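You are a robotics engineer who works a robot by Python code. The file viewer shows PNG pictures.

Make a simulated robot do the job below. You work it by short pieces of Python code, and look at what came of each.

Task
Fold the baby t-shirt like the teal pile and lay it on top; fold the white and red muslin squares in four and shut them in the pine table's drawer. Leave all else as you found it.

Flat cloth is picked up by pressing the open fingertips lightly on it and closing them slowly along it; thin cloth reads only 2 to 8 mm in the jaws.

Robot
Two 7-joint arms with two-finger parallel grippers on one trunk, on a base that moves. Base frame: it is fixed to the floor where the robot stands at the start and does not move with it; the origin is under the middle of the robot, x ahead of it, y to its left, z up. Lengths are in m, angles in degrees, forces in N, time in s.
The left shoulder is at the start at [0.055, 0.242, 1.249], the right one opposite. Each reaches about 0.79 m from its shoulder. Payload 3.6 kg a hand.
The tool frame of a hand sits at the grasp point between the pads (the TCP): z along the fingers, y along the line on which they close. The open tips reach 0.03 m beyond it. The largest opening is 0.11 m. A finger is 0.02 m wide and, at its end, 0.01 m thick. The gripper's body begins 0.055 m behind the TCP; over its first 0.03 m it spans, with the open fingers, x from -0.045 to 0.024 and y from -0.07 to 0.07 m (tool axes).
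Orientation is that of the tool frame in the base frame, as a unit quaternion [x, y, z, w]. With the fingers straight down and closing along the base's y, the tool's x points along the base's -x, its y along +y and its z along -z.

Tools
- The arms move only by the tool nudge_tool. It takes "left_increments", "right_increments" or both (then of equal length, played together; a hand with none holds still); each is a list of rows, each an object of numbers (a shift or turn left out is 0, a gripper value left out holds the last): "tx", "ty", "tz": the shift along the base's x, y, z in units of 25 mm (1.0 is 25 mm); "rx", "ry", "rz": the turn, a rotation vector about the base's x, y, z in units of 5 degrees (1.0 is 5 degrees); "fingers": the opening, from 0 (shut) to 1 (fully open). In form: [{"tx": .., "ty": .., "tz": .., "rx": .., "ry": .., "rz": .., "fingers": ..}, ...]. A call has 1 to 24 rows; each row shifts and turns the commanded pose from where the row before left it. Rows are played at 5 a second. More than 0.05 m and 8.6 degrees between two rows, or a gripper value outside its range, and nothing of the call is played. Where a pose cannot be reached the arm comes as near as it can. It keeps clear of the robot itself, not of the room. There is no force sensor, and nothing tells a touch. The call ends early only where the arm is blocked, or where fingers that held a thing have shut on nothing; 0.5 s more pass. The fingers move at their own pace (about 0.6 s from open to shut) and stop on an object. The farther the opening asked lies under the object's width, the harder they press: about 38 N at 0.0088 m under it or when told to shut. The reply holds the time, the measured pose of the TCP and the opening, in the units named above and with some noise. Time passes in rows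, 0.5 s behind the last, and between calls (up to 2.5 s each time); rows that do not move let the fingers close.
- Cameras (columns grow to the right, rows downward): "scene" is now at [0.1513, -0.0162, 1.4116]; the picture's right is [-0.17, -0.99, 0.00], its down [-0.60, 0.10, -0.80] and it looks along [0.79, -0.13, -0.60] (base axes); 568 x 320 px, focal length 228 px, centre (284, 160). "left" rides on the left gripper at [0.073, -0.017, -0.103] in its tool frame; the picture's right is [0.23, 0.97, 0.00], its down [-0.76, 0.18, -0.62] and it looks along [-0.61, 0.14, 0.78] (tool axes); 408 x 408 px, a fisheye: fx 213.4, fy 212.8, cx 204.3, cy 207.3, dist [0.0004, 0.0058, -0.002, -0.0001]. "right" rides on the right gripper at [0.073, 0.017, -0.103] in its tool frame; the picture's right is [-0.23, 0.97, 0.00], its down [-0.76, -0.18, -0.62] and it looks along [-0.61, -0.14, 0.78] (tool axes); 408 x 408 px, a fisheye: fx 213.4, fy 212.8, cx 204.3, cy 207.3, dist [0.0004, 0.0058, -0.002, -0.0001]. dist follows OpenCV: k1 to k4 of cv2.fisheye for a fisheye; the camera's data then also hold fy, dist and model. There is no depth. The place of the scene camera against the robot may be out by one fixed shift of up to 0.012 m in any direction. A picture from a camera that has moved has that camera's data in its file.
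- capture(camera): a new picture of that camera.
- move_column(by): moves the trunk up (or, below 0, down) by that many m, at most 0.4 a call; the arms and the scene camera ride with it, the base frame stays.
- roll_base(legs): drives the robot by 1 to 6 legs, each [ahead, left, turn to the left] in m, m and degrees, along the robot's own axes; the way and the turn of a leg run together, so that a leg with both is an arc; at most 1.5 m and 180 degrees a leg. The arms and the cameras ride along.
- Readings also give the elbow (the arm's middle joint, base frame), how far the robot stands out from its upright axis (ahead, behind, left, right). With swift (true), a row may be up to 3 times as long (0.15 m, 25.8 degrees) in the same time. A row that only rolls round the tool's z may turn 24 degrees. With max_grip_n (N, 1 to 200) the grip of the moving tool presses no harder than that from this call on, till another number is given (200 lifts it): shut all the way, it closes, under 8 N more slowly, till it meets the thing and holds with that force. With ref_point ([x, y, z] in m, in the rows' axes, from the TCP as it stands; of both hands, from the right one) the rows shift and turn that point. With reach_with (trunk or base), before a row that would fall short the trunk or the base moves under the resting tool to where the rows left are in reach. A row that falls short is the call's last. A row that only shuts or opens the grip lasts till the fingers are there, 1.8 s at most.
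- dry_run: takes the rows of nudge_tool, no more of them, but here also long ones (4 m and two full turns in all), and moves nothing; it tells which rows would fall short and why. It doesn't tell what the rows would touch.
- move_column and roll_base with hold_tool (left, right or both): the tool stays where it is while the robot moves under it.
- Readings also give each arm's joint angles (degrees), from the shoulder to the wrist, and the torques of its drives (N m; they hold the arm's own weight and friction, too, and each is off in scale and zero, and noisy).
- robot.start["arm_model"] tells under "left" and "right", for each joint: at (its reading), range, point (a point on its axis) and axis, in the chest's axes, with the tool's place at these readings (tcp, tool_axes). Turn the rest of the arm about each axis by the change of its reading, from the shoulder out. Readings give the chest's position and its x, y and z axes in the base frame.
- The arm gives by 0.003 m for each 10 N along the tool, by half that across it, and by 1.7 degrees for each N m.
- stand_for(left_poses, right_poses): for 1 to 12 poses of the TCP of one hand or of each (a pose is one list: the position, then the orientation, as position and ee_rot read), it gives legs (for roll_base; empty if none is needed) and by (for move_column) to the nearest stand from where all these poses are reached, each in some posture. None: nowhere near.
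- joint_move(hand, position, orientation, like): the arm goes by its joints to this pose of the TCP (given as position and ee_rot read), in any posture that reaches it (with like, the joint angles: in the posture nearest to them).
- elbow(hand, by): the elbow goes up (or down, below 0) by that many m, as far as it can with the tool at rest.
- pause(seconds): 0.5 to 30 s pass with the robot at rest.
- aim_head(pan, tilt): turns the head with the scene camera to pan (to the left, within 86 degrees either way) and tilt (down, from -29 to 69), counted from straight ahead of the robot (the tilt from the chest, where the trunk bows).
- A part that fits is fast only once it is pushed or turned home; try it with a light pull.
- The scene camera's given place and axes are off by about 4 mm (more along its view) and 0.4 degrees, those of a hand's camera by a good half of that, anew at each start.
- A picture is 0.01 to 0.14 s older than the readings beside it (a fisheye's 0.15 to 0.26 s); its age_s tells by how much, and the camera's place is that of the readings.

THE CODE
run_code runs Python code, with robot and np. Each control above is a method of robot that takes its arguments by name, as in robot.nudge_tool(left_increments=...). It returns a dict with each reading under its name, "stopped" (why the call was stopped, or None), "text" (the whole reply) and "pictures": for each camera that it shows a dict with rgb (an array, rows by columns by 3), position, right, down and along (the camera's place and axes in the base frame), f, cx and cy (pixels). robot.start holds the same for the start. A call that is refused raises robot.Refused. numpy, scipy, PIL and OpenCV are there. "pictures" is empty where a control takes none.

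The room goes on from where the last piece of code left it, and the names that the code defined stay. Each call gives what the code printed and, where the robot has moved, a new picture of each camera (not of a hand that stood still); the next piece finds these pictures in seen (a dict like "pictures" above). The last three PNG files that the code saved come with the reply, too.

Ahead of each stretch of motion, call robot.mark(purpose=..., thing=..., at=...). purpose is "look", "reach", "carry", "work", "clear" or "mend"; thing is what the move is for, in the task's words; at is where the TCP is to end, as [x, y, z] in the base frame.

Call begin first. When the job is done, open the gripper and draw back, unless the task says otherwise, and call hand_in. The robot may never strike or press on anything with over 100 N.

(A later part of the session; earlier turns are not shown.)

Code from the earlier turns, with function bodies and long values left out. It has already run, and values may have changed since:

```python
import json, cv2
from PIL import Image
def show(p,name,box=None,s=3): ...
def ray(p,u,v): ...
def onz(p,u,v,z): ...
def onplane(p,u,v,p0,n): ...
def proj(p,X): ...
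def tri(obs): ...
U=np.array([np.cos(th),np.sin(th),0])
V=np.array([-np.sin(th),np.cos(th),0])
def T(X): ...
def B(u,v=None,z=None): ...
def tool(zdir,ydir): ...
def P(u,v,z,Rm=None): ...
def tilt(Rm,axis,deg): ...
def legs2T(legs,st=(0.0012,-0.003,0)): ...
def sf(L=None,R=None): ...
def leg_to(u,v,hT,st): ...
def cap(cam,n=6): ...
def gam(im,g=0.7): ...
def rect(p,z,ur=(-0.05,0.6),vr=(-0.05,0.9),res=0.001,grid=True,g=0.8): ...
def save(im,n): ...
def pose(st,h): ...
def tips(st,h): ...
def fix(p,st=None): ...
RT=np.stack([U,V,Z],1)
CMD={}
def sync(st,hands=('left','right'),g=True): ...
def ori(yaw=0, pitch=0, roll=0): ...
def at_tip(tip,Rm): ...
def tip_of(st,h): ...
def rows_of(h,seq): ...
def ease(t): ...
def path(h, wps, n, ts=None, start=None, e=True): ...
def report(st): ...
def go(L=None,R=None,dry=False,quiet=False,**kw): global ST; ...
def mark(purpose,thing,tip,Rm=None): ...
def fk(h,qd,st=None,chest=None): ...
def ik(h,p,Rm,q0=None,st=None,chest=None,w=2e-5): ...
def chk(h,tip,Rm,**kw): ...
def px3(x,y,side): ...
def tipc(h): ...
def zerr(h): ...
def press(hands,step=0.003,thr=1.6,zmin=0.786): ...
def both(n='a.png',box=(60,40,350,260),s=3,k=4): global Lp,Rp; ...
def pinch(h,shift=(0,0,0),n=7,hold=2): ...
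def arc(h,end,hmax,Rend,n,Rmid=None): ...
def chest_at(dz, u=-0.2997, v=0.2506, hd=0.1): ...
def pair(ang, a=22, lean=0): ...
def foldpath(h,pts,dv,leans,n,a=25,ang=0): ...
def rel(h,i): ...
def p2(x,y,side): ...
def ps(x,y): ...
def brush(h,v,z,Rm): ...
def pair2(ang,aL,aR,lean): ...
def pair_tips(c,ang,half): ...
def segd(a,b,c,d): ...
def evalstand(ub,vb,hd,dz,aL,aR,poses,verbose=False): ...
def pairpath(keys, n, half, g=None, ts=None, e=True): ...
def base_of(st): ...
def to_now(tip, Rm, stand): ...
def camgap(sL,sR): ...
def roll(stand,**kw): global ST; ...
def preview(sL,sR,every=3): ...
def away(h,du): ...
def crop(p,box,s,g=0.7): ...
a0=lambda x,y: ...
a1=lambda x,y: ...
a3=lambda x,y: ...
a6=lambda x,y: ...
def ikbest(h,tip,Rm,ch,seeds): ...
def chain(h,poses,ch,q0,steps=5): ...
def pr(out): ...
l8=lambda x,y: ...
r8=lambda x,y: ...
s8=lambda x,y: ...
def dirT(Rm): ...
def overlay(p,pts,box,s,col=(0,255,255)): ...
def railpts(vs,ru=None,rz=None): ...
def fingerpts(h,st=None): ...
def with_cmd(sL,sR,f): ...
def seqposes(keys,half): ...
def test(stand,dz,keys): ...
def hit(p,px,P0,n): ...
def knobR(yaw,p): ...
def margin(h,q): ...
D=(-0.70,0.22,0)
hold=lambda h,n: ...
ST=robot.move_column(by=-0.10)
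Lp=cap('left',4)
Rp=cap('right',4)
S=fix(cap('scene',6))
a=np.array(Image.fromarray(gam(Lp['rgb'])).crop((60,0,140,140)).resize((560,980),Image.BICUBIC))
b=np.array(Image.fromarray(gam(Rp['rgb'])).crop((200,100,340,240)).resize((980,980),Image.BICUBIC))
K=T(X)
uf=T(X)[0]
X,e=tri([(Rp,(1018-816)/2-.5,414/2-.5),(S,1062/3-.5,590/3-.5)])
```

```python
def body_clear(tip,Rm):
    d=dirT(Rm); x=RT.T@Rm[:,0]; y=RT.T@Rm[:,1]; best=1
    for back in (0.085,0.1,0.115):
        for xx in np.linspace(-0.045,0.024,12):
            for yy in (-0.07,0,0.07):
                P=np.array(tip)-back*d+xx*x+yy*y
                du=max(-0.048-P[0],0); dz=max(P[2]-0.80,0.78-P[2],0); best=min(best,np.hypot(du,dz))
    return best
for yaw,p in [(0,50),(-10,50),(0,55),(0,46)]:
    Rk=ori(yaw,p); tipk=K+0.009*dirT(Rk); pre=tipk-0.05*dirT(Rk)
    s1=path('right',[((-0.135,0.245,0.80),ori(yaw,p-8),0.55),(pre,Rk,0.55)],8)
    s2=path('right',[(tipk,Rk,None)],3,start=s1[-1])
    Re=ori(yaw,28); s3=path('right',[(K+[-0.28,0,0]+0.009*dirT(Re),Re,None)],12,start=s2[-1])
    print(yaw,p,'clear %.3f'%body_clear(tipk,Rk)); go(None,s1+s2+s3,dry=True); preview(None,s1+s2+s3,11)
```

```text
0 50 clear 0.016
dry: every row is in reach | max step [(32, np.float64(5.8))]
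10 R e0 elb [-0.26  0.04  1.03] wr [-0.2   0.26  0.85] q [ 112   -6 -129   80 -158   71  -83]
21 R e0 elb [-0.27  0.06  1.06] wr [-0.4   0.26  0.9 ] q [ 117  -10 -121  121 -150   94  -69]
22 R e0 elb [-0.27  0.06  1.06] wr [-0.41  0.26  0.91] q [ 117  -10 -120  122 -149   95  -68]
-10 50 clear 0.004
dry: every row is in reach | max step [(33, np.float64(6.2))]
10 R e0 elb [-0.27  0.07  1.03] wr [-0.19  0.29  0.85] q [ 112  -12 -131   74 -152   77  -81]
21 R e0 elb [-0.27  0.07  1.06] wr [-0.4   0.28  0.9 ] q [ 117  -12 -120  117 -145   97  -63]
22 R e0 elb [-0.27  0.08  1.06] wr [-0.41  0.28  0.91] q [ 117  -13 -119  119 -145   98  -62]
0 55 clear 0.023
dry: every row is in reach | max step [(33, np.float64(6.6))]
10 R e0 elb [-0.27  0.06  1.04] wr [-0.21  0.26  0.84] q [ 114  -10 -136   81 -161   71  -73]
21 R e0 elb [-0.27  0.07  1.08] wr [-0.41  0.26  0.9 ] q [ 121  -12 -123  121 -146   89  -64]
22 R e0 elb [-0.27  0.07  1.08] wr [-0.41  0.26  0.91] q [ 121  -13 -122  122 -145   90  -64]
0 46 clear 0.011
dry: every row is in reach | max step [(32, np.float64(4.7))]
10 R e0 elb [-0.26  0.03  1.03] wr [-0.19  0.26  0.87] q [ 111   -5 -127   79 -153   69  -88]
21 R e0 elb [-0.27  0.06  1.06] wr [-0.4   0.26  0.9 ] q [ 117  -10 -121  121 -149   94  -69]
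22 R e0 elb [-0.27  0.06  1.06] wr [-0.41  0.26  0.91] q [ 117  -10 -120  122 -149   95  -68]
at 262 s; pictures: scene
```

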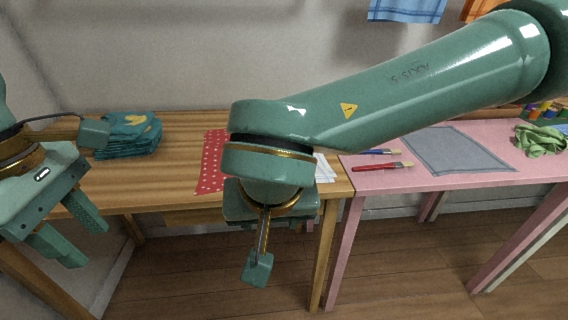

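```python
Rk=ori(0,52); tipk=K+0.009*dirT(Rk); pre=tipk-0.05*dirT(Rk)
s1=path('right',[((-0.135,0.245,0.80),ori(0,44),0.55),(pre,Rk,0.55)],9)
mark('reach',"pine table's drawer",tipk,Rk)
go(None,s1,max_grip_n=200)
Rp0=Rp; Lp=cap('left',4); Rp=cap('right',4)
box=(130,80,290,260)
kp=[(K+[du,0.017*np.cos(a),0.017*np.sin(a)],(0,255,255),'') for du in (0,) for a in np.radians(np.arange(0,360,30))]
b=overlay(Rp,kp+[(K,(255,255,0),'K'),(tipc('right'),(0,255,0),'tip')],box,5)
save(np.hstack([b,cv2.resize(gam(Lp['rgb']),(900,900),interpolation=cv2.INTER_CUBIC)]),'a.png')
```

```text
left tip [-0.2396  0.4413  0.9183] err [ 1.548  -0.1172 -1.4   ] ang 0.2 gap 0.039 elbow [-0.3848  0.7134  1.0742]
    q [121.6, 57.8, -83.7, 121.1, -110.0, 115.5, -62.5] tau [11.06, -0.31, 6.14, -1.53, 0.04, -0.1, 0.01]
right tip [-0.0656  0.2599  0.7429] err [ 1.244   0.3356 -1.0954] ang 0.2 gap 0.0595 elbow [-0.2626  0.0394  1.0661]
    q [119.2, -6.7, -130.5, 93.0, -159.6, 78.8, -76.9] tau [13.95, 2.12, 5.91, -1.77, -0.56, 0.19, -0.13]
t 263.7 chest [-0.5868  0.2228  1.0334] stopped: None
at 264 s; pictures: scene, right, a.png
```

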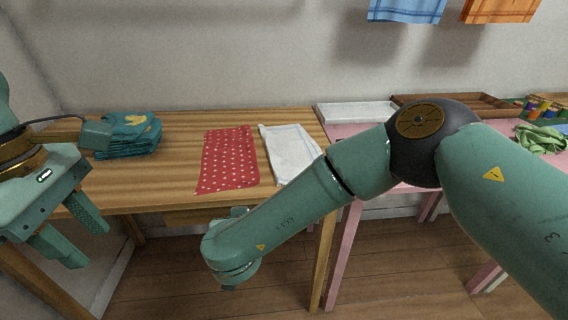

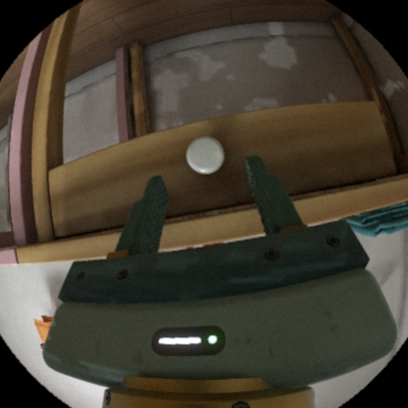

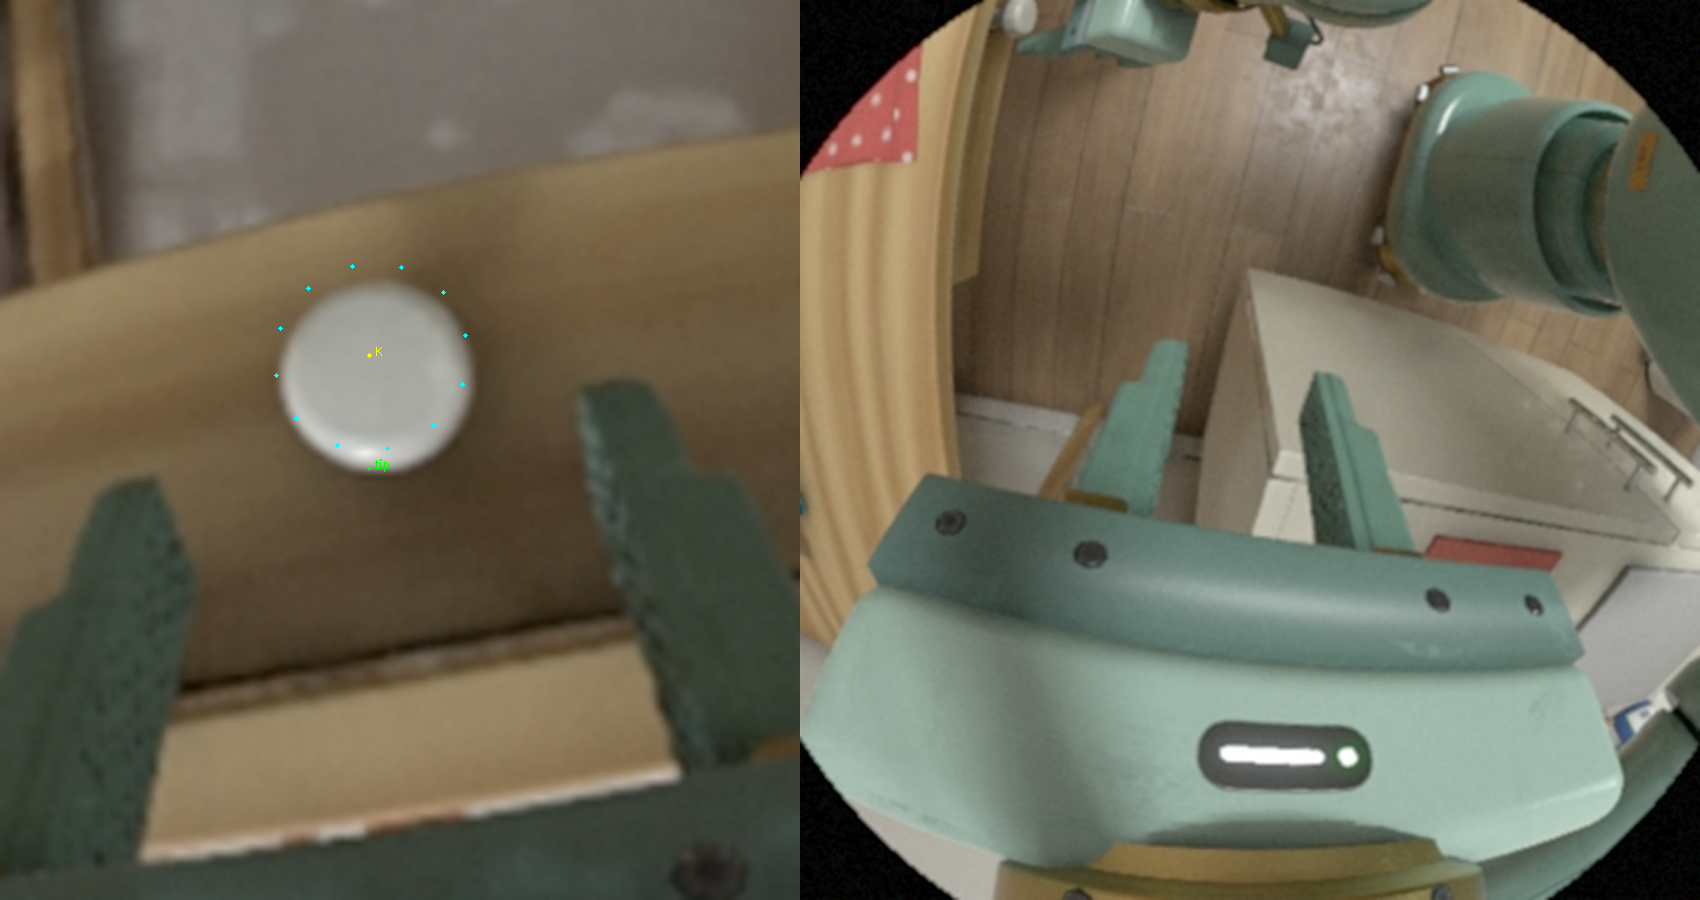

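```python
X,e=tri([(Rp,130+377/5-0.5,80+378/5-0.5),(Rp0,200+(899-560)/7-0.5,100+380/7-0.5)]); print(T(X),e); K2=T(X)
print('dia',192/5/213.4*np.linalg.norm(X-Rp['position']))
X,e=tri([(Rp,130+377/5-0.5,80+378/5-0.5),(Lp,60+290/7-0.5,50/7-0.5)]); print(T(X),e)
for nm,px,u_ in [('table top edge',(400,805),-0.048),('underside edge',(400,672),-0.048),('drawer top',(400,650),-0.012),('drawer bottom',(400,197),-0.012)]:
    print(nm,T(onplane(Rp,130+px[0]/5-.5,80+px[1]/5-.5,B(u_,0,0),U)))
```

```text
[-0.0388  0.2595  0.7239] [1.2153755081009943, 0.5848666702419617]
dia 0.032901727349047095
[-0.0375  0.2612  0.7237] [1.0518776300651091, 0.5396848276036601]
table top edge [-0.048   0.2524  0.7948]
underside edge [-0.048   0.2563  0.7738]
drawer top [-0.012   0.2526  0.7707]
drawer bottom [-0.012   0.2695  0.6808]
at 264 s; pictures: none, as the robot has not moved
```

```python
KP=np.array([-0.0332,0.2602,0.7246])
def knobpose(du,p): 
    Rm=ori(0,p); return (KP+[-du,0,0]+0.011*dirT(Rm),Rm,None)
go(None,path('right',[knobpose(0,52)],4),quiet=True); print((T(ST['right_position'])-CMD['right'][0])*1000)
go(None,[(CMD['right'][0],Rk,0.0)],quiet=True); print((T(ST['right_position'])-CMD['right'][0])*1000,ST['right_finger_gap'],ST['right_joint torques'])
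mark('work',"pine table's drawer",knobpose(0.28,30)[0],ori(0,30))
go(None,path('right',[knobpose(0.06,50)],6))
both('a.png',(0,0,408,300),2,3)
```

```text
[-0.403  -0.0969 -0.5976]
[-0.3599  0.2164 -0.9976] 0.0314 [15.49, 1.45, 5.16, -3.64, -0.7, 0.1, -0.22]
left tip [-0.2393  0.4415  0.9182] err [ 1.9044  0.1529 -1.5   ] ang 0.3 gap 0.039 elbow [-0.3848  0.7135  1.0752]
    q [121.5, 57.9, -83.8, 121.1, -110.0, 115.4, -62.6] tau [11.35, -0.88, 6.27, -1.42, 0.03, -0.15, -0.02]
right tip [-0.0785  0.2605  0.7161] err [ 6.0924  0.3452 -1.613 ] ang 0.6 gap 0.0314 elbow [-0.2625  0.0437  1.048 ]
    q [115.7, -7.4, -131.5, 92.5, -161.9, 79.9, -75.6] tau [12.28, 0.08, 5.98, 0.57, 0.55, 0.33, -0.12]
t 267.3 chest [-0.5866  0.223   1.0343] stopped: None
at 267 s; pictures: scene, right, a.png
```

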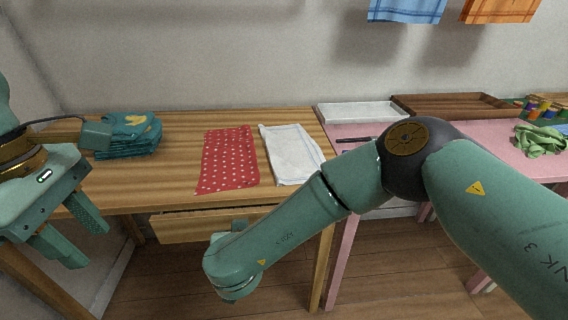

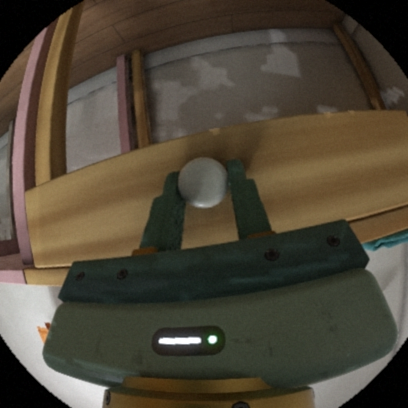

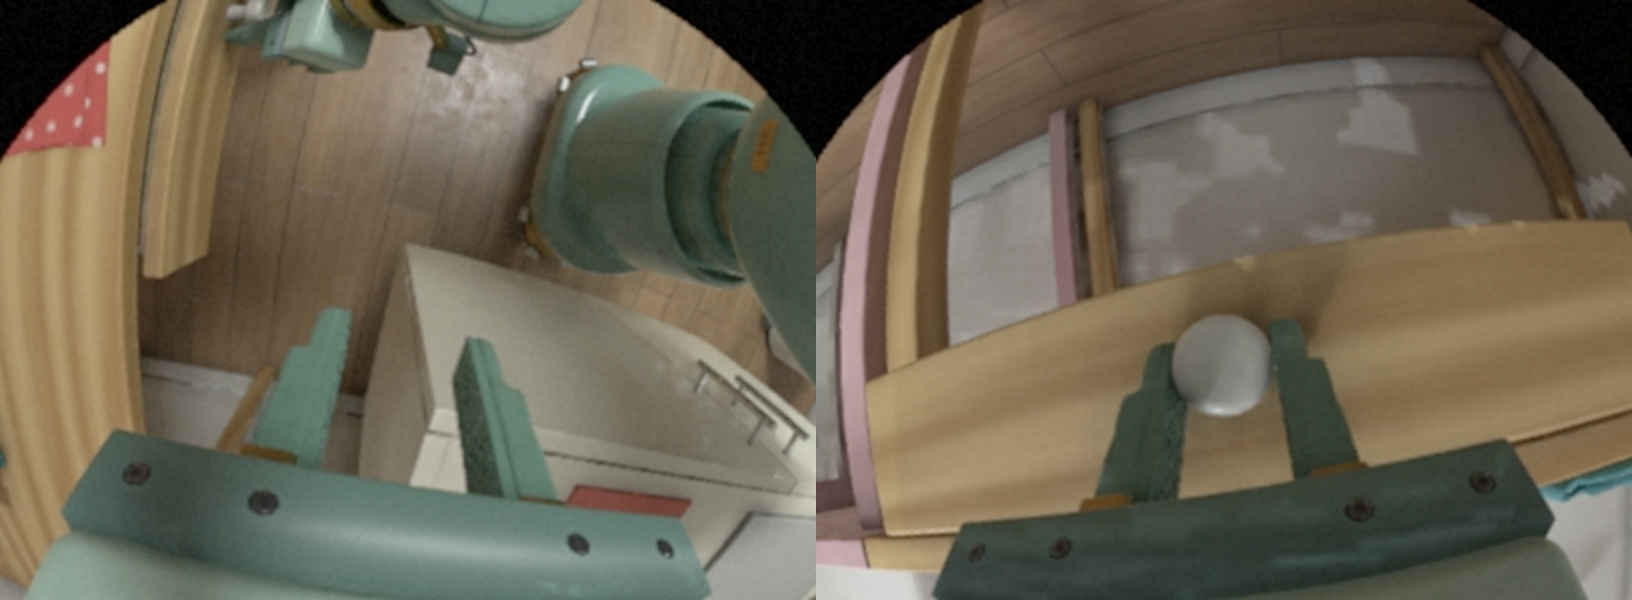

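```python
go(None,path('right',[knobpose(0.20,38)],9))
both('a.png',(0,0,408,300),2,3); S=fix(cap('scene',4))
save(np.array(Image.fromarray(gam(S['rgb'])).crop((80,100,400,320)).resize((1280,880),Image.BICUBIC)),'s.png')
```

```text
left tip [-0.2392  0.4417  0.9181] err [ 1.9659  0.3679 -1.6   ] ang 0.3 gap 0.039 elbow [-0.3848  0.7135  1.0752]
    q [121.5, 57.9, -83.8, 121.1, -110.0, 115.4, -62.6] tau [11.66, -0.84, 5.95, -1.53, 0.07, -0.11, -0.06]
right tip [-0.2204  0.2611  0.7136] err [ 5.8728  0.9882 -2.4722] ang 0.4 gap 0.0314 elbow [-0.2665  0.0539  1.0681]
    q [119.1, -9.1, -125.7, 113.7, -155.5, 91.3, -70.6] tau [10.49, 0.23, 6.87, 2.46, 0.78, 0.2, -0.42]
t 269.4 chest [-0.5865  0.2231  1.0342] stopped: None
at 269 s; pictures: scene, right, a.png, s.png
```

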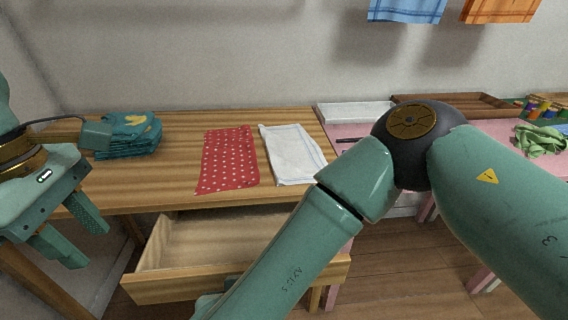

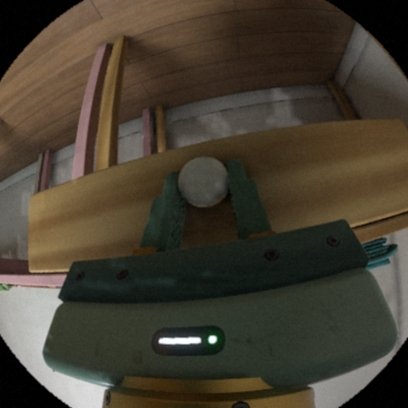

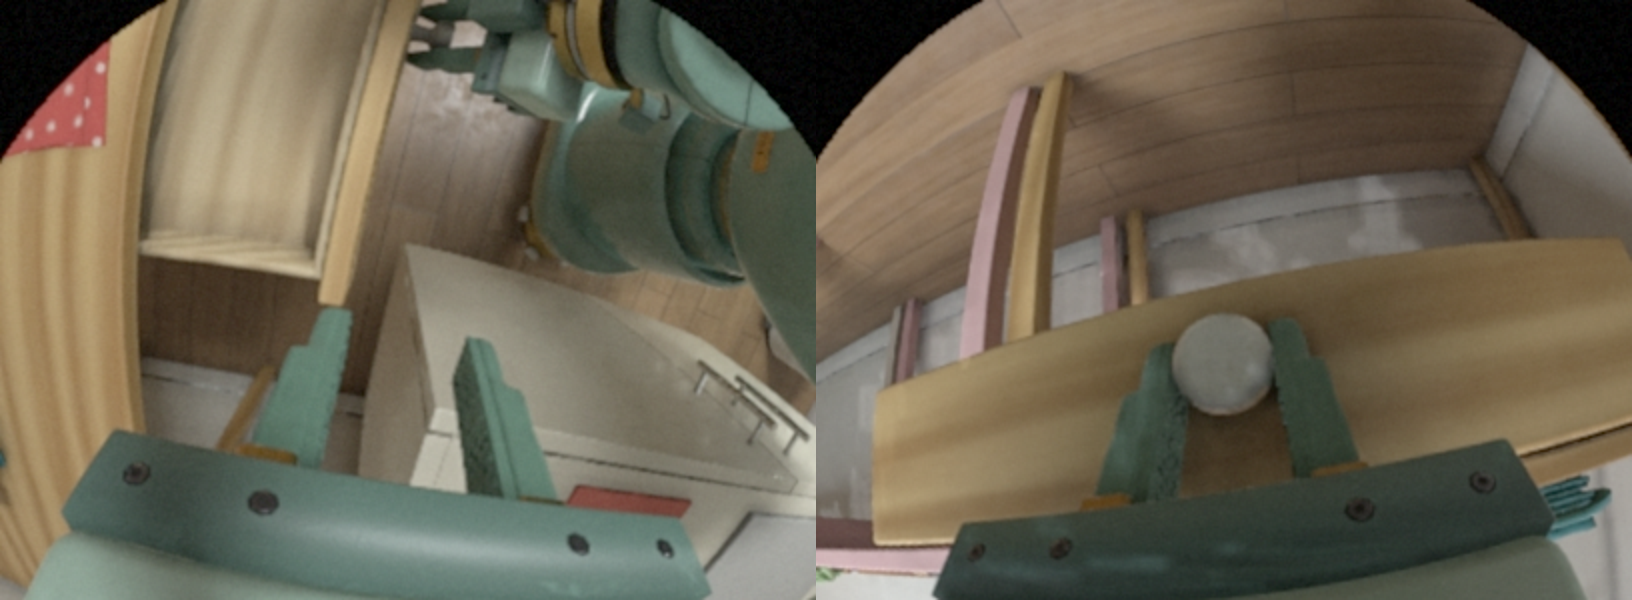

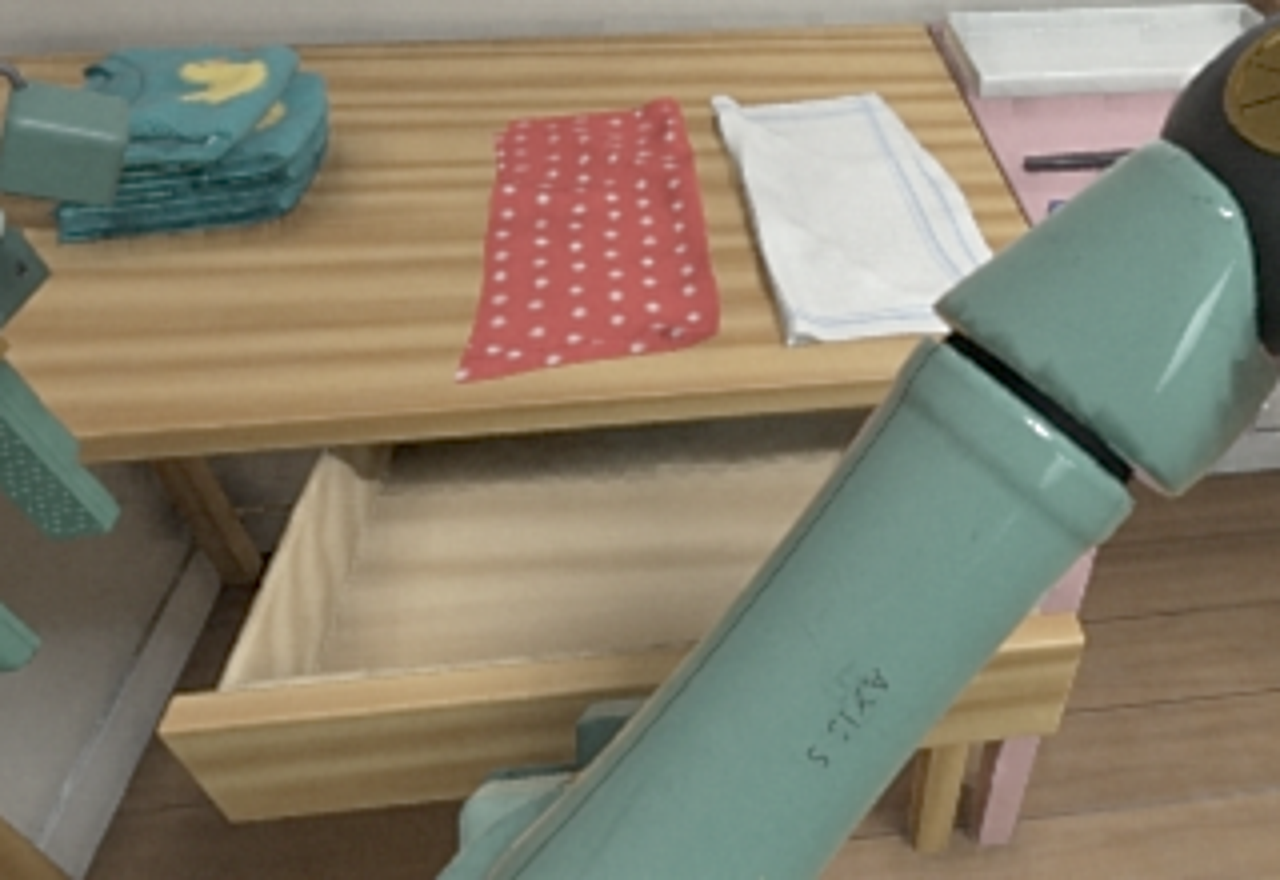

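```python
for du,p in [(0.232,36),(0.262,34),(0.292,32)]:
    go(None,path('right',[knobpose(du,p)],3,e=False),quiet=True)
    er=(T(ST['right_position'])-CMD['right'][0])*1000; print(du,np.round(er,1),ST['right_finger_gap'],ST['right_joint torques'],ST['stopped'])
    if er[0]>8.5 or ST['stopped'] or ST['right_finger_gap']<0.028: break
both('a.png',(0,0,408,300),2,3); S=fix(cap('scene',4))
save(np.array(Image.fromarray(gam(S['rgb'])).crop((80,100,400,320)).resize((1280,880),Image.BICUBIC)),'s.png')
```

```text
0.232 [ 6.3  1.1 -2.7] 0.0314 [9.49, -0.45, 6.52, 2.8, 1.08, 0.47, -0.14] None
0.262 [ 6.   1.3 -2.7] 0.0314 [8.62, 0.53, 6.45, 3.16, 1.24, 0.53, -0.08] None
0.292 [32.9  1.2 -3. ] 0.0314 [8.79, 0.03, 6.76, 2.73, 0.94, 0.38, -0.13] None
at 272 s; pictures: scene, right, a.png, s.png
```

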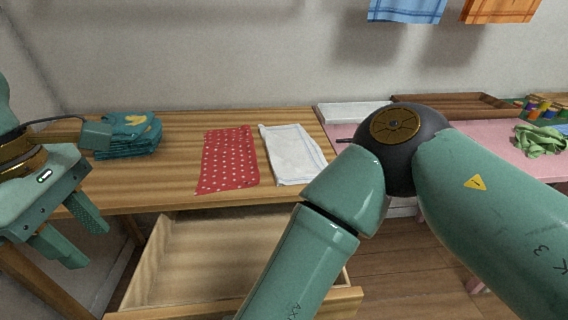

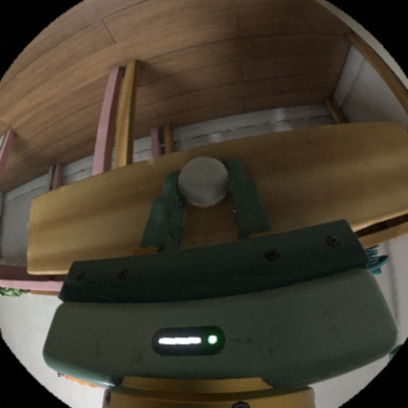

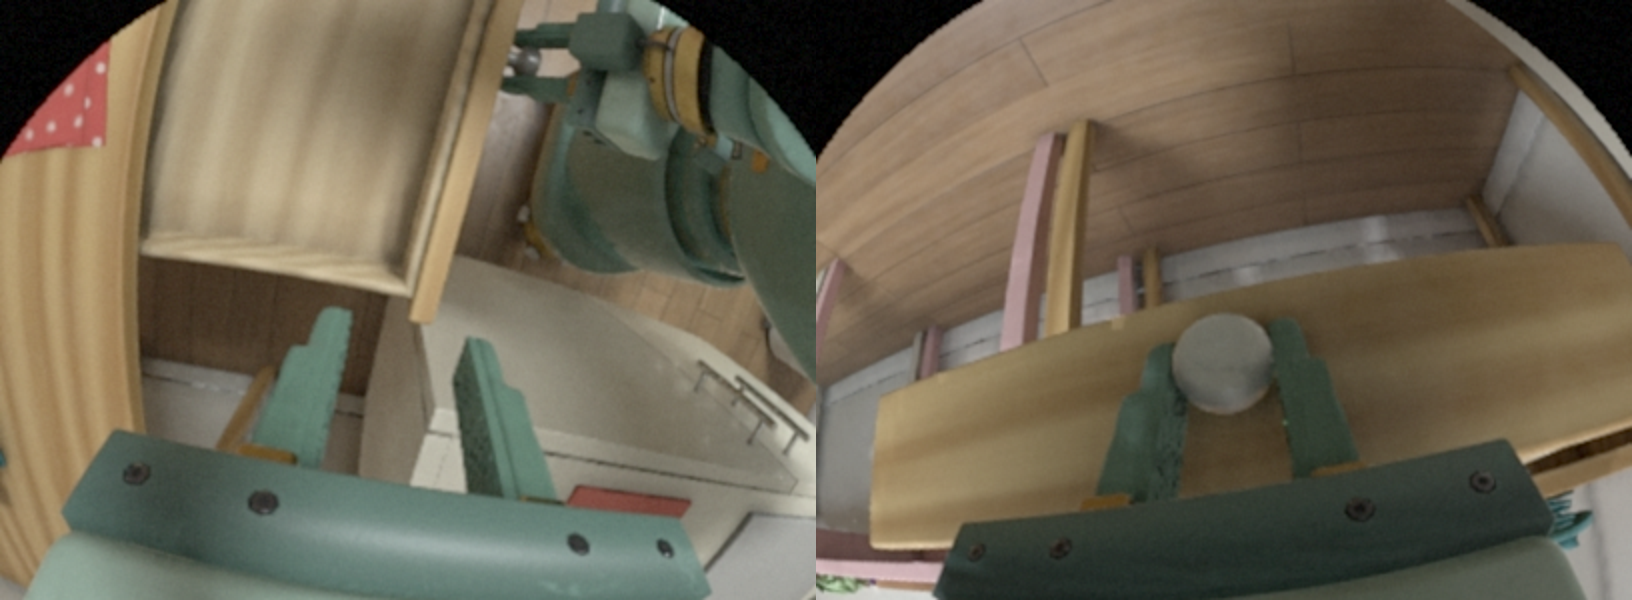

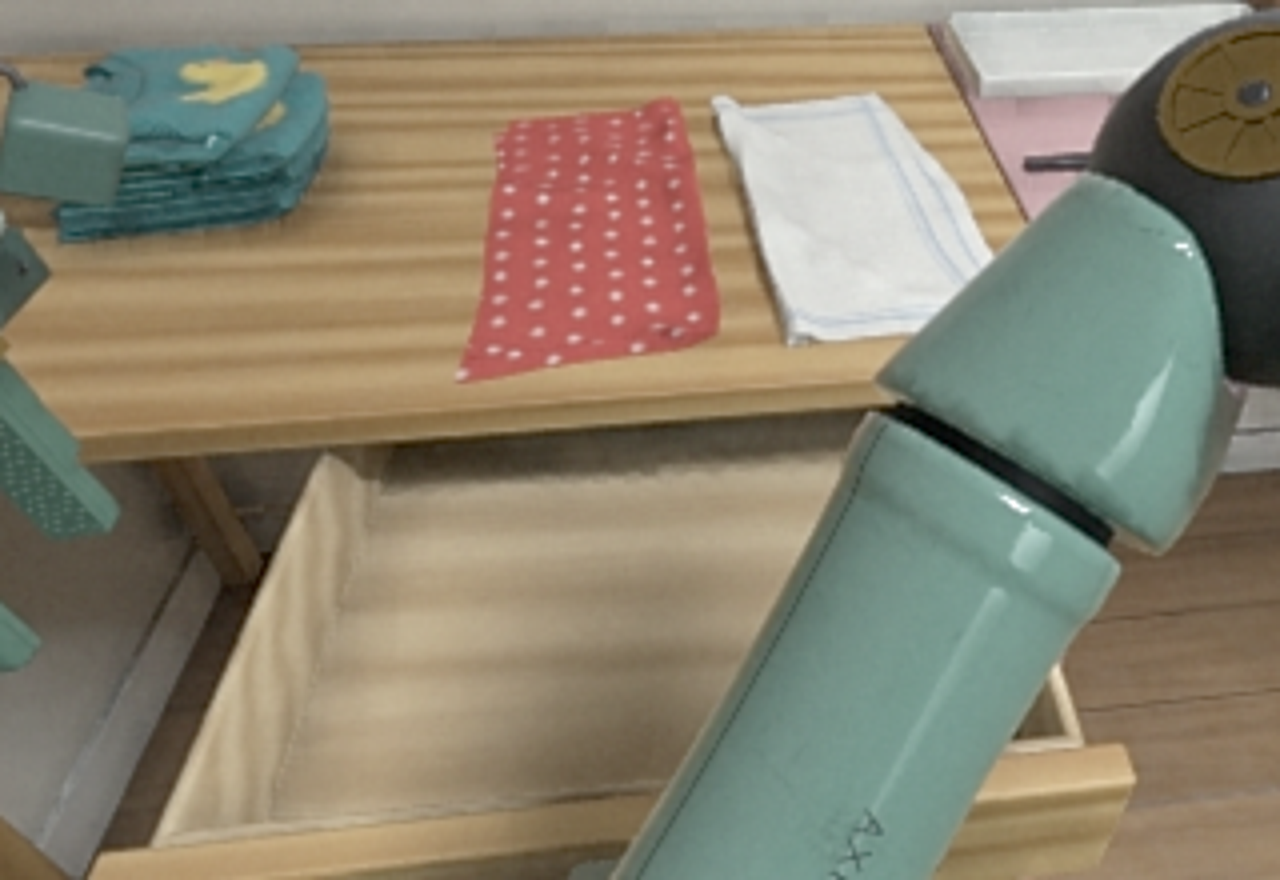

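```python
print(ST['text'][:900])
def Sp(x,y): return (S,80+x/4-.5,100+y/4-.5)
def Lq(x,y): return (Lp,x/2-.5,y/2-.5)
for nm,o in [('inner front-left top',[Sp(165,838),Lq(405,283)]),('front panel top-left back',[Sp(97,855),Lq(411,320)]),('floor front-left',[Sp(270,815),Lq(392,262)])]:
    X,e=tri(o); print(nm,T(X),e)
for z in (0.68,0.69,0.70):
    print(z,'floor-left line',T(onz(S,80+290/4,100+740/4,z)),T(onz(S,80+365/4,100+520/4,z)),T(onz(Lp,160/2,232/2,z)),T(onz(Lp,330/2,250/2,z)))
print('right wall top inner',T(onz(S,80+1068/4,100+738/4,0.76)))
ims=[rect(p,0.69,(-0.35,0.05),(0.0,0.55),0.0007) for p in (Lp,S)]
save(np.hstack(ims),'b.png')
```

```text
time_s: 272.0
left_position: [0.8038, 0.344, 0.9477]
left_ee_rot: [-0.64, 0.766, -0.042, -0.052]
left_finger_gap: 0.039
left_joint angles: [121.5, 57.9, -83.8, 121.1, -110.0, 115.4, -62.5]
left_joint torques: [11.3, -0.61, 5.87, -1.2, 0.03, -0.09, -0.03]
left_elbow: [0.71, 0.6341, 1.0752]
right_position: [0.7079, 0.1746, 0.7377]
right_ee_rot: [0.091, 0.951, -0.027, 0.295]
right_finger_gap: 0.0314
right_joint angles: [119.1, -13.0, -123.3, 120.7, -153.6, 96.6, -65.4]
right_joint torques: [8.79, 0.03, 6.76, 2.73, 0.94, 0.38, -0.13]
right_elbow: [0.703, -0.0141, 1.068]
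right hand out of reach, approached as far as the arm can: row 1 (row 1: the arm would meet the robot's body; short by 0.007 m and 1.0 degrees)
right joints allow a turn about the tool's z of: [250.0, -120.0]
trunk travel left (down, up): [-0.147, 0.616]
robot x, y, heading: [0.3086, 0.2124, -10.5]
stands out: [0.52, 0.33, 0.
inner front-left top [-0.2466  0.46    0.7526] [3.004083030384586, 2.623059833290493]
front panel top-left back [-0.2552  0.4826  0.7605] [1.1141634063889987, 0.9448720155077607]
floor front-left [-0.2298  0.4453  0.7166] [3.7640039791238453, 3.3560649430275773]
0.68 floor-left line [-0.1741  0.4605  0.68  ] [-0.0307  0.4621  0.68  ] [-0.0099  0.462   0.68  ] [-0.1789  0.4575  0.68  ]
0.69 floor-left line [-0.1794  0.4555  0.69  ] [-0.0388  0.457   0.69  ] [-0.0154  0.4601  0.69  ] [-0.1801  0.4557  0.69  ]
0.7 floor-left line [-0.1847  0.4504  0.7   ] [-0.0469  0.4519  0.7   ] [-0.021   0.4581  0.7   ] [-0.1812  0.4539  0.7   ]
right wall top inner [-0.2518  0.0664  0.76  ]
at 272 s; pictures: b.png
```

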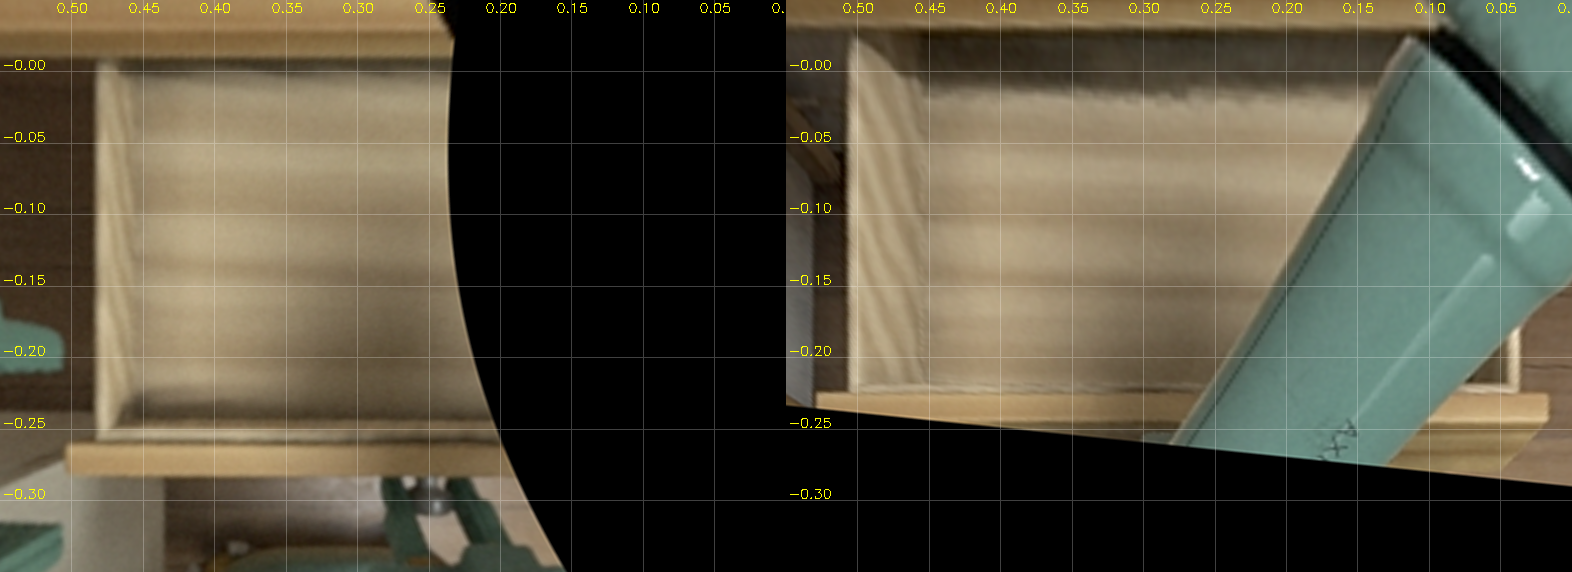

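```python
sync(ST,g=False)
Rc=CMD['right'][1]; pc=np.degrees(np.arctan2(dirT(Rc)[0],-dirT(Rc)[2])); piv=tipc('right')-0.011*dirT(Rc); print(pc,piv,CMD['right'][2])
def kp2(du,dp):
    Rm=tilt(Rc,V,dp); return (piv+[-du,0,0]+0.011*dirT(Rm),Rm,None)
s=path('right',[kp2(0.018,10)],3,e=False); s2=path('right',[kp2(0.036,19)],3,e=False,start=s[-1])
print(dirT(s2[-1][1])); go(None,s+s2,dry=True)
qLn=ST['left_joint angles']; qRn=[125,25,-105,90,-110,95,-80]
def test2(stand,dz,keys,half):
    print('== stand',stand,dz); ch=chest_at(dz,*stand); L,R=seqposes(keys,half)
    oL=chain('left',L,ch,qLn,steps=3); oR=chain('right',R,ch,qRn,steps=3)
    for a,b in zip(oL,oR): print('  L e%3d'%(a[0]*1000),np.round(a[1]).astype(int),np.round(a[2],2),np.round(a[3],2),'| R e%3d'%(b[0]*1000),np.round(b[1]).astype(int),np.round(b[2],2),np.round(b[3],2))
print(T(chest_at(-0.22,-0.702,0.225,0)[0]))
for vc,vb in [(0.115,0.13),(0.31,0.25)]:
    test2((-0.505,vb,0),-0.22,[((0.0,vc,0.95),0,17,17,0),((0.147,vc,0.797),0,17,17,0),((0.147,vc,0.96),0,17,17,5),((0.05,vc,0.97),0,17,17,5)],0.06)
for vc,vb in [(0.165,0.17),(0.355,0.25)]:
    test2((-0.63,vb,0),-0.22,[((-0.06,vc,0.96),0,17,17,5),((-0.06,vc,0.84),0,17,17,5),((-0.24,vc,0.70),0,17,17,15)],0.06)
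```

```text
34.45519596597044 [-0.2916  0.2614  0.722 ] 0.0
[ 0.2665 -0.0009 -0.9638]
dry: every row is in reach | max step [(5, np.float64(3.3))]
[-0.6033  0.223   1.0307]
== stand (-0.505, 0.13, 0) -0.22
  L e  0 [ 116   29  -78  100 -107  107  -50] [-0.11  0.5   1.08] [0.   0.24 1.16] | R e  0 [125  34 -91 102 -95  97 -51] [-0.13 -0.26  1.12] [ 0.   -0.01  1.16]
  L e  0 [ 102   15  -86   59 -111   94  -75] [-0.08  0.42  1.01] [0.15 0.24 1.01] | R e  0 [108  18 -98  62 -98  87 -75] [-0.08 -0.18  1.03] [ 0.15 -0.01  1.01]
  L e  0 [ 119   14  -85   59 -109  107  -78] [-0.09  0.42  1.1 ] [0.13 0.24 1.17] | R e  0 [124  18 -96  61 -96 100 -78] [-0.1  -0.18  1.12] [ 0.13 -0.01  1.17]
  L e  0 [ 119   26  -80   90 -110  107  -58] [-0.1   0.48  1.1 ] [0.03 0.24 1.18] | R e  0 [127  31 -92  92 -97  97 -58] [-0.12 -0.25  1.13] [ 0.03 -0.01  1.18]
== stand (-0.505, 0.25, 0) -0.22
  L e  0 [ 117   41  -79  104 -105  109  -59] [-0.14  0.67  1.08] [0.   0.43 1.16] | R e  0 [124  22 -89  95 -97  96 -44] [-0.1  -0.08  1.12] [0.   0.19 1.16]
  L e  0 [ 102   25  -87   65 -109   95  -80] [-0.09  0.6   1.01] [0.15 0.43 1.01] | R e  0 [107   6 -96  52 -99  88 -72] [-0.07  0.    1.03] [0.15 0.19 1.01]
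  L e  0 [ 119   25  -86   64 -108  108  -83] [-0.1   0.59  1.1 ] [0.13 0.43 1.17] | R e  0 [123   6 -94  52 -97 100 -75] [-0.09  0.    1.12] [0.13 0.19 1.17]
  L e  0 [ 119   38  -81   95 -108  108  -65] [-0.13  0.66  1.09] [0.03 0.43 1.18] | R e  0 [126  19 -90  85 -99  96 -52] [-0.1  -0.07  1.13] [0.03 0.19 1.18]
== stand (-0.63, 0.17, 0) -0.22
  L e  0 [ 118   27  -81   88 -110  106  -61] [-0.23  0.52  1.09] [-0.08  0.29  1.17] | R e  0 [125  28 -92  88 -98  97 -59] [-0.24 -0.19  1.12] [-0.08  0.04  1.17]
  L e  0 [ 104   29  -83   94 -116   94  -54] [-0.23  0.54  1.02] [-0.08  0.29  1.05] | R e  0 [ 113   30  -95   95 -105   83  -51] [-0.23 -0.21  1.06] [-0.08  0.04  1.05]
  L e  0 [  84   38  -97  136 -161   89  -15] [-0.27  0.58  0.92] [-0.29  0.29  0.9 ] | R e  0 [  93   37 -107  137 -157   81   -7] [-0.26 -0.24  0.96] [-0.29  0.04  0.9 ]
== stand (-0.63, 0.25, 0) -0.22
  L e  0 [ 119   42  -82   92 -108  109  -73] [-0.27  0.68  1.09] [-0.08  0.48  1.17] | R e  0 [ 124   10  -90   76 -100   96  -53] [-0.22 -0.02  1.12] [-0.08  0.23  1.17]
  L e  0 [ 104   45  -84   99 -112   94  -66] [-0.27  0.69  1.02] [-0.08  0.48  1.05] | R e  0 [ 112   12  -94   83 -107   84  -45] [-0.2  -0.03  1.06] [-0.08  0.23  1.05]
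  L e  4 [  80   63  -94  141 -151   75  -30] [-0.36  0.75  0.95] [-0.29  0.48  0.9 ] | R e  0 [  96   13 -107  123 -154   83    3] [-0.21 -0.04  0.97] [-0.29  0.23  0.9 ]
at 272 s; pictures: scene
```

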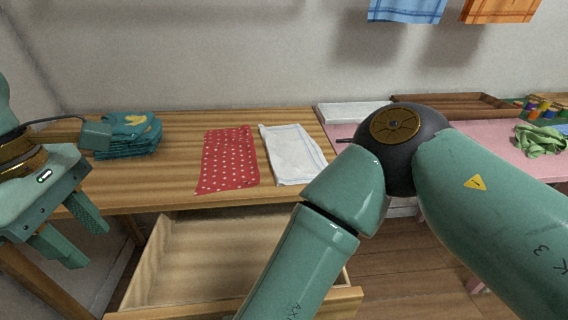

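```python
for seg in (s,s2):
    go(None,seg,quiet=True)
    er=(T(ST['right_position'])-CMD['right'][0])*1000; print(np.round(er,1),ST['right_finger_gap'],ST['right_joint torques'],ST['stopped'],[l for l in ST['text'].split('\n') if 'reach' in l])
    if er[0]>3.5 or ST['stopped'] or ST['right_finger_gap']<0.028: break
both('a.png',(0,0,408,408),2,3); S=fix(cap('scene',4))
print(tip_of(ST,'right'))
```

```text
[-0.5  0.4 -1.1] 0.0314 [9.02, 0.19, 7.36, 2.68, 1.12, 0.26, -0.16] None []
[-0.5  0.3 -1.9] 0.0314 [10.06, 0.22, 8.29, 2.87, 1.46, 0.68, -0.24] None []
[-0.3253  0.2618  0.7094]
at 274 s; pictures: scene, right, a.png
```

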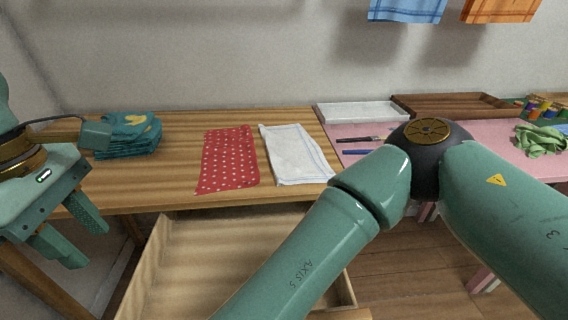

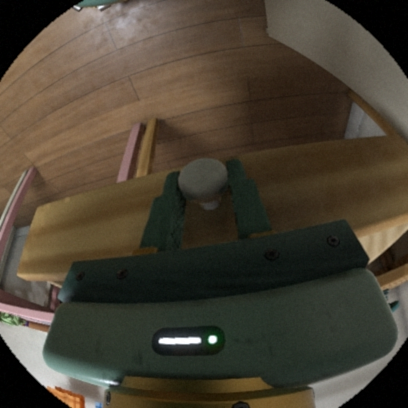

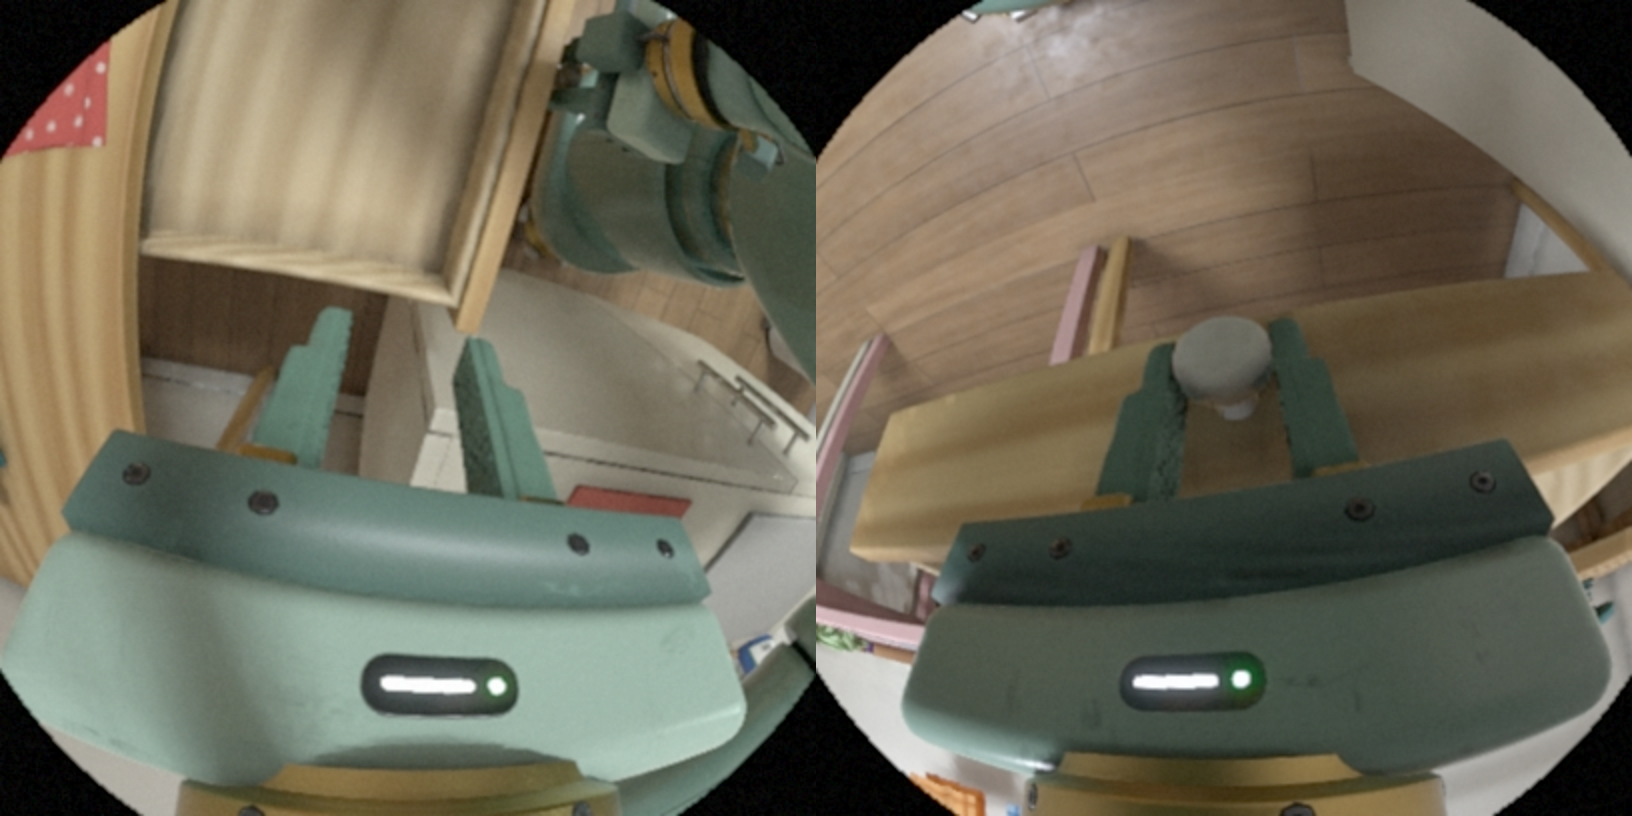

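```python
P1=(-0.535,0.14,0)
RLp,RRp=pair2(4,20,20,0)
wL=np.array([0.148,0.172,0.885]); wR=np.array([0.155,0.060,0.885])
tLn,RLn=to_now(wL,RLp,P1); tRn,RRn=to_now(wR,RRp,P1); print(tLn,tRn)
tr=tipc('right'); Rc=CMD['right'][1]
r1=[(CMD['right'][0],Rc,0.5)]
r2=path('right',[(tr-0.045*dirT(Rc)+[-0.004,0,0],None,0.5),((-0.315,0.225,0.84),tilt(ori(-20,8),U,6),0.45),((-0.17,0.14,0.90),pair2(35,20,17,0)[1],0.38),(tRn,RRn,0.36)],19,ts=[0.17,0.38,0.7,1],start=r1[-1])
l2=path('left',[((-0.15,0.39,0.92),pair2(2,16,20,0)[0],0.36),(tLn,RLn,0.36)],19,ts=[0.62,1])
go(hold('left',1)+l2,r1+r2,dry=True); print(camgap(l2,r2)); preview(l2,r2,4)
```

```text
[-0.0188  0.2583  0.885 ] [-0.0117  0.1464  0.885 ]
dry: right hand would fall short: row 5, 6, 7, 8 (row 5: the arm would meet the robot's body; short by 0.016 m and 0.0 degrees; another posture of the arm reaches the last pose; with reach_with the robot looks for a place from which the rows are in reach) | max step [(30, np.float64(1.0)), (47, np.float64(8.9))]
[0.34 0.34 0.33 0.33 0.32 0.3  0.28 0.26 0.24 0.22 0.2  0.19 0.17 0.15 0.13 0.11 0.09 0.08 0.07]
3 L e0 elb [-0.38  0.71  1.07] wr [-0.23  0.47  1.14] q [ 121   58  -83  119 -109  114  -63] R e0 elb [-0.26  0.03  1.07] wr [-0.4   0.26  0.96] q [ 118   -4 -109  124 -134   93  -77]
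7 L e0 elb [-0.36  0.7   1.07] wr [-0.2   0.47  1.13] q [ 118   53  -82  111 -108  111  -64] R e0 elb [-0.27 -0.07  1.09] wr [-0.34  0.21  1.06] q [ 121   15  -93  126 -118   98  -77]
11 L e0 elb [-0.32  0.66  1.06] wr [-0.14  0.44  1.13] q [ 116   43  -82   97 -108  107  -66] R e0 elb [-0.29 -0.16  1.08] wr [-0.15  0.09  1.11] q [ 119   32  -89   98 -100  105  -94]
15 L e0 elb [-0.27  0.57  1.06] wr [-0.06  0.37  1.11] q [ 113   24  -83   73 -109  102  -69] R e0 elb [-0.27 -0.11  1.07] wr [-0.05  0.07  1.1 ] q [ 117   23  -90   68 -101  104  -91]
18 L e0 elb [-0.26  0.5   1.05] wr [-0.02  0.33  1.09] q [ 113   12  -84   53 -108  101  -75] R e0 elb [-0.26 -0.07  1.06] wr [-0.01  0.07  1.09] q [ 115   14  -90   48 -101  103  -92]
at 274 s; pictures: scene
```

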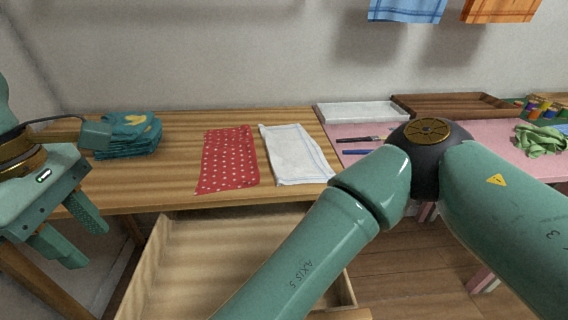

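```python
r2=path('right',[((-0.329,0.262,0.752),ori(0,7),0.5),((-0.322,0.245,0.805),tilt(ori(-6,-1),U,4),0.5),((-0.255,0.185,0.865),tilt(ori(-28,-3),U,12),0.45),((-0.14,0.14,0.895),pair2(30,20,18,0)[1],0.38),(tRn,RRn,0.36)],22,ts=[0.16,0.3,0.52,0.76,1],start=r1[-1])
l2=path('left',[((-0.15,0.39,0.92),pair2(2,16,20,0)[0],0.36),(tLn,RLn,0.36)],22,ts=[0.65,1])
go(hold('left',1)+l2,r1+r2,dry=True); print(camgap(l2,r2))
```

```text
dry: every row is in reach | max step [(27, np.float64(0.8)), (33, np.float64(8.3))]
[0.33 0.33 0.32 0.31 0.3  0.28 0.27 0.26 0.25 0.24 0.23 0.22 0.21 0.19 0.18 0.16 0.14 0.12 0.1  0.09 0.08 0.07]
at 274 s; pictures: scene
```

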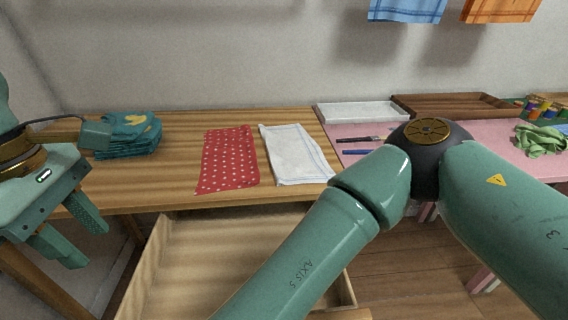

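```python
mark('reach','white muslin square',(0.148,0.172,0.797),RLp)
go(hold('left',1)+l2,r1+r2,quiet=True); sync(ST,g=False)
roll(P1); report(ST)
both('a.png',(0,0,408,300),2,4); S=fix(cap('scene',4))
ims=[rect(p,0.803,(-0.08,0.38),(-0.04,0.28),0.0006) for p in (Lp,Rp,S)]
save(np.hstack(ims),'b.png')
```

```text
[ 0.167 -0.085 -0.1  ] -> [-0.532  0.139  0.   ] None [0.75, 0.31, 0.35, 0.36]
left tip [0.1486 0.173  0.8846] err [0. 0. 0.] ang 0.0 gap 0.039 elbow [-0.0898  0.4156  1.0539]
    q [112.6, 11.7, -84.1, 53.2, -108.0, 100.5, -75.5] tau [18.85, 0.91, 5.39, 0.27, 0.23, -0.08, 0.03]
right tip [0.1516 0.0606 0.8855] err [0. 0. 0.] ang 0.0 gap 0.0413 elbow [-0.0955 -0.1585  1.0691]
    q [116.4, 15.6, -93.2, 50.8, -96.8, 100.3, -90.6] tau [18.45, 0.21, 6.22, -1.35, 0.41, 0.18, -0.23]
t 283.7 chest [-0.4188  0.1389  1.0337] stopped: None
at 284 s; pictures: scene, right, left, a.png, b.png
```

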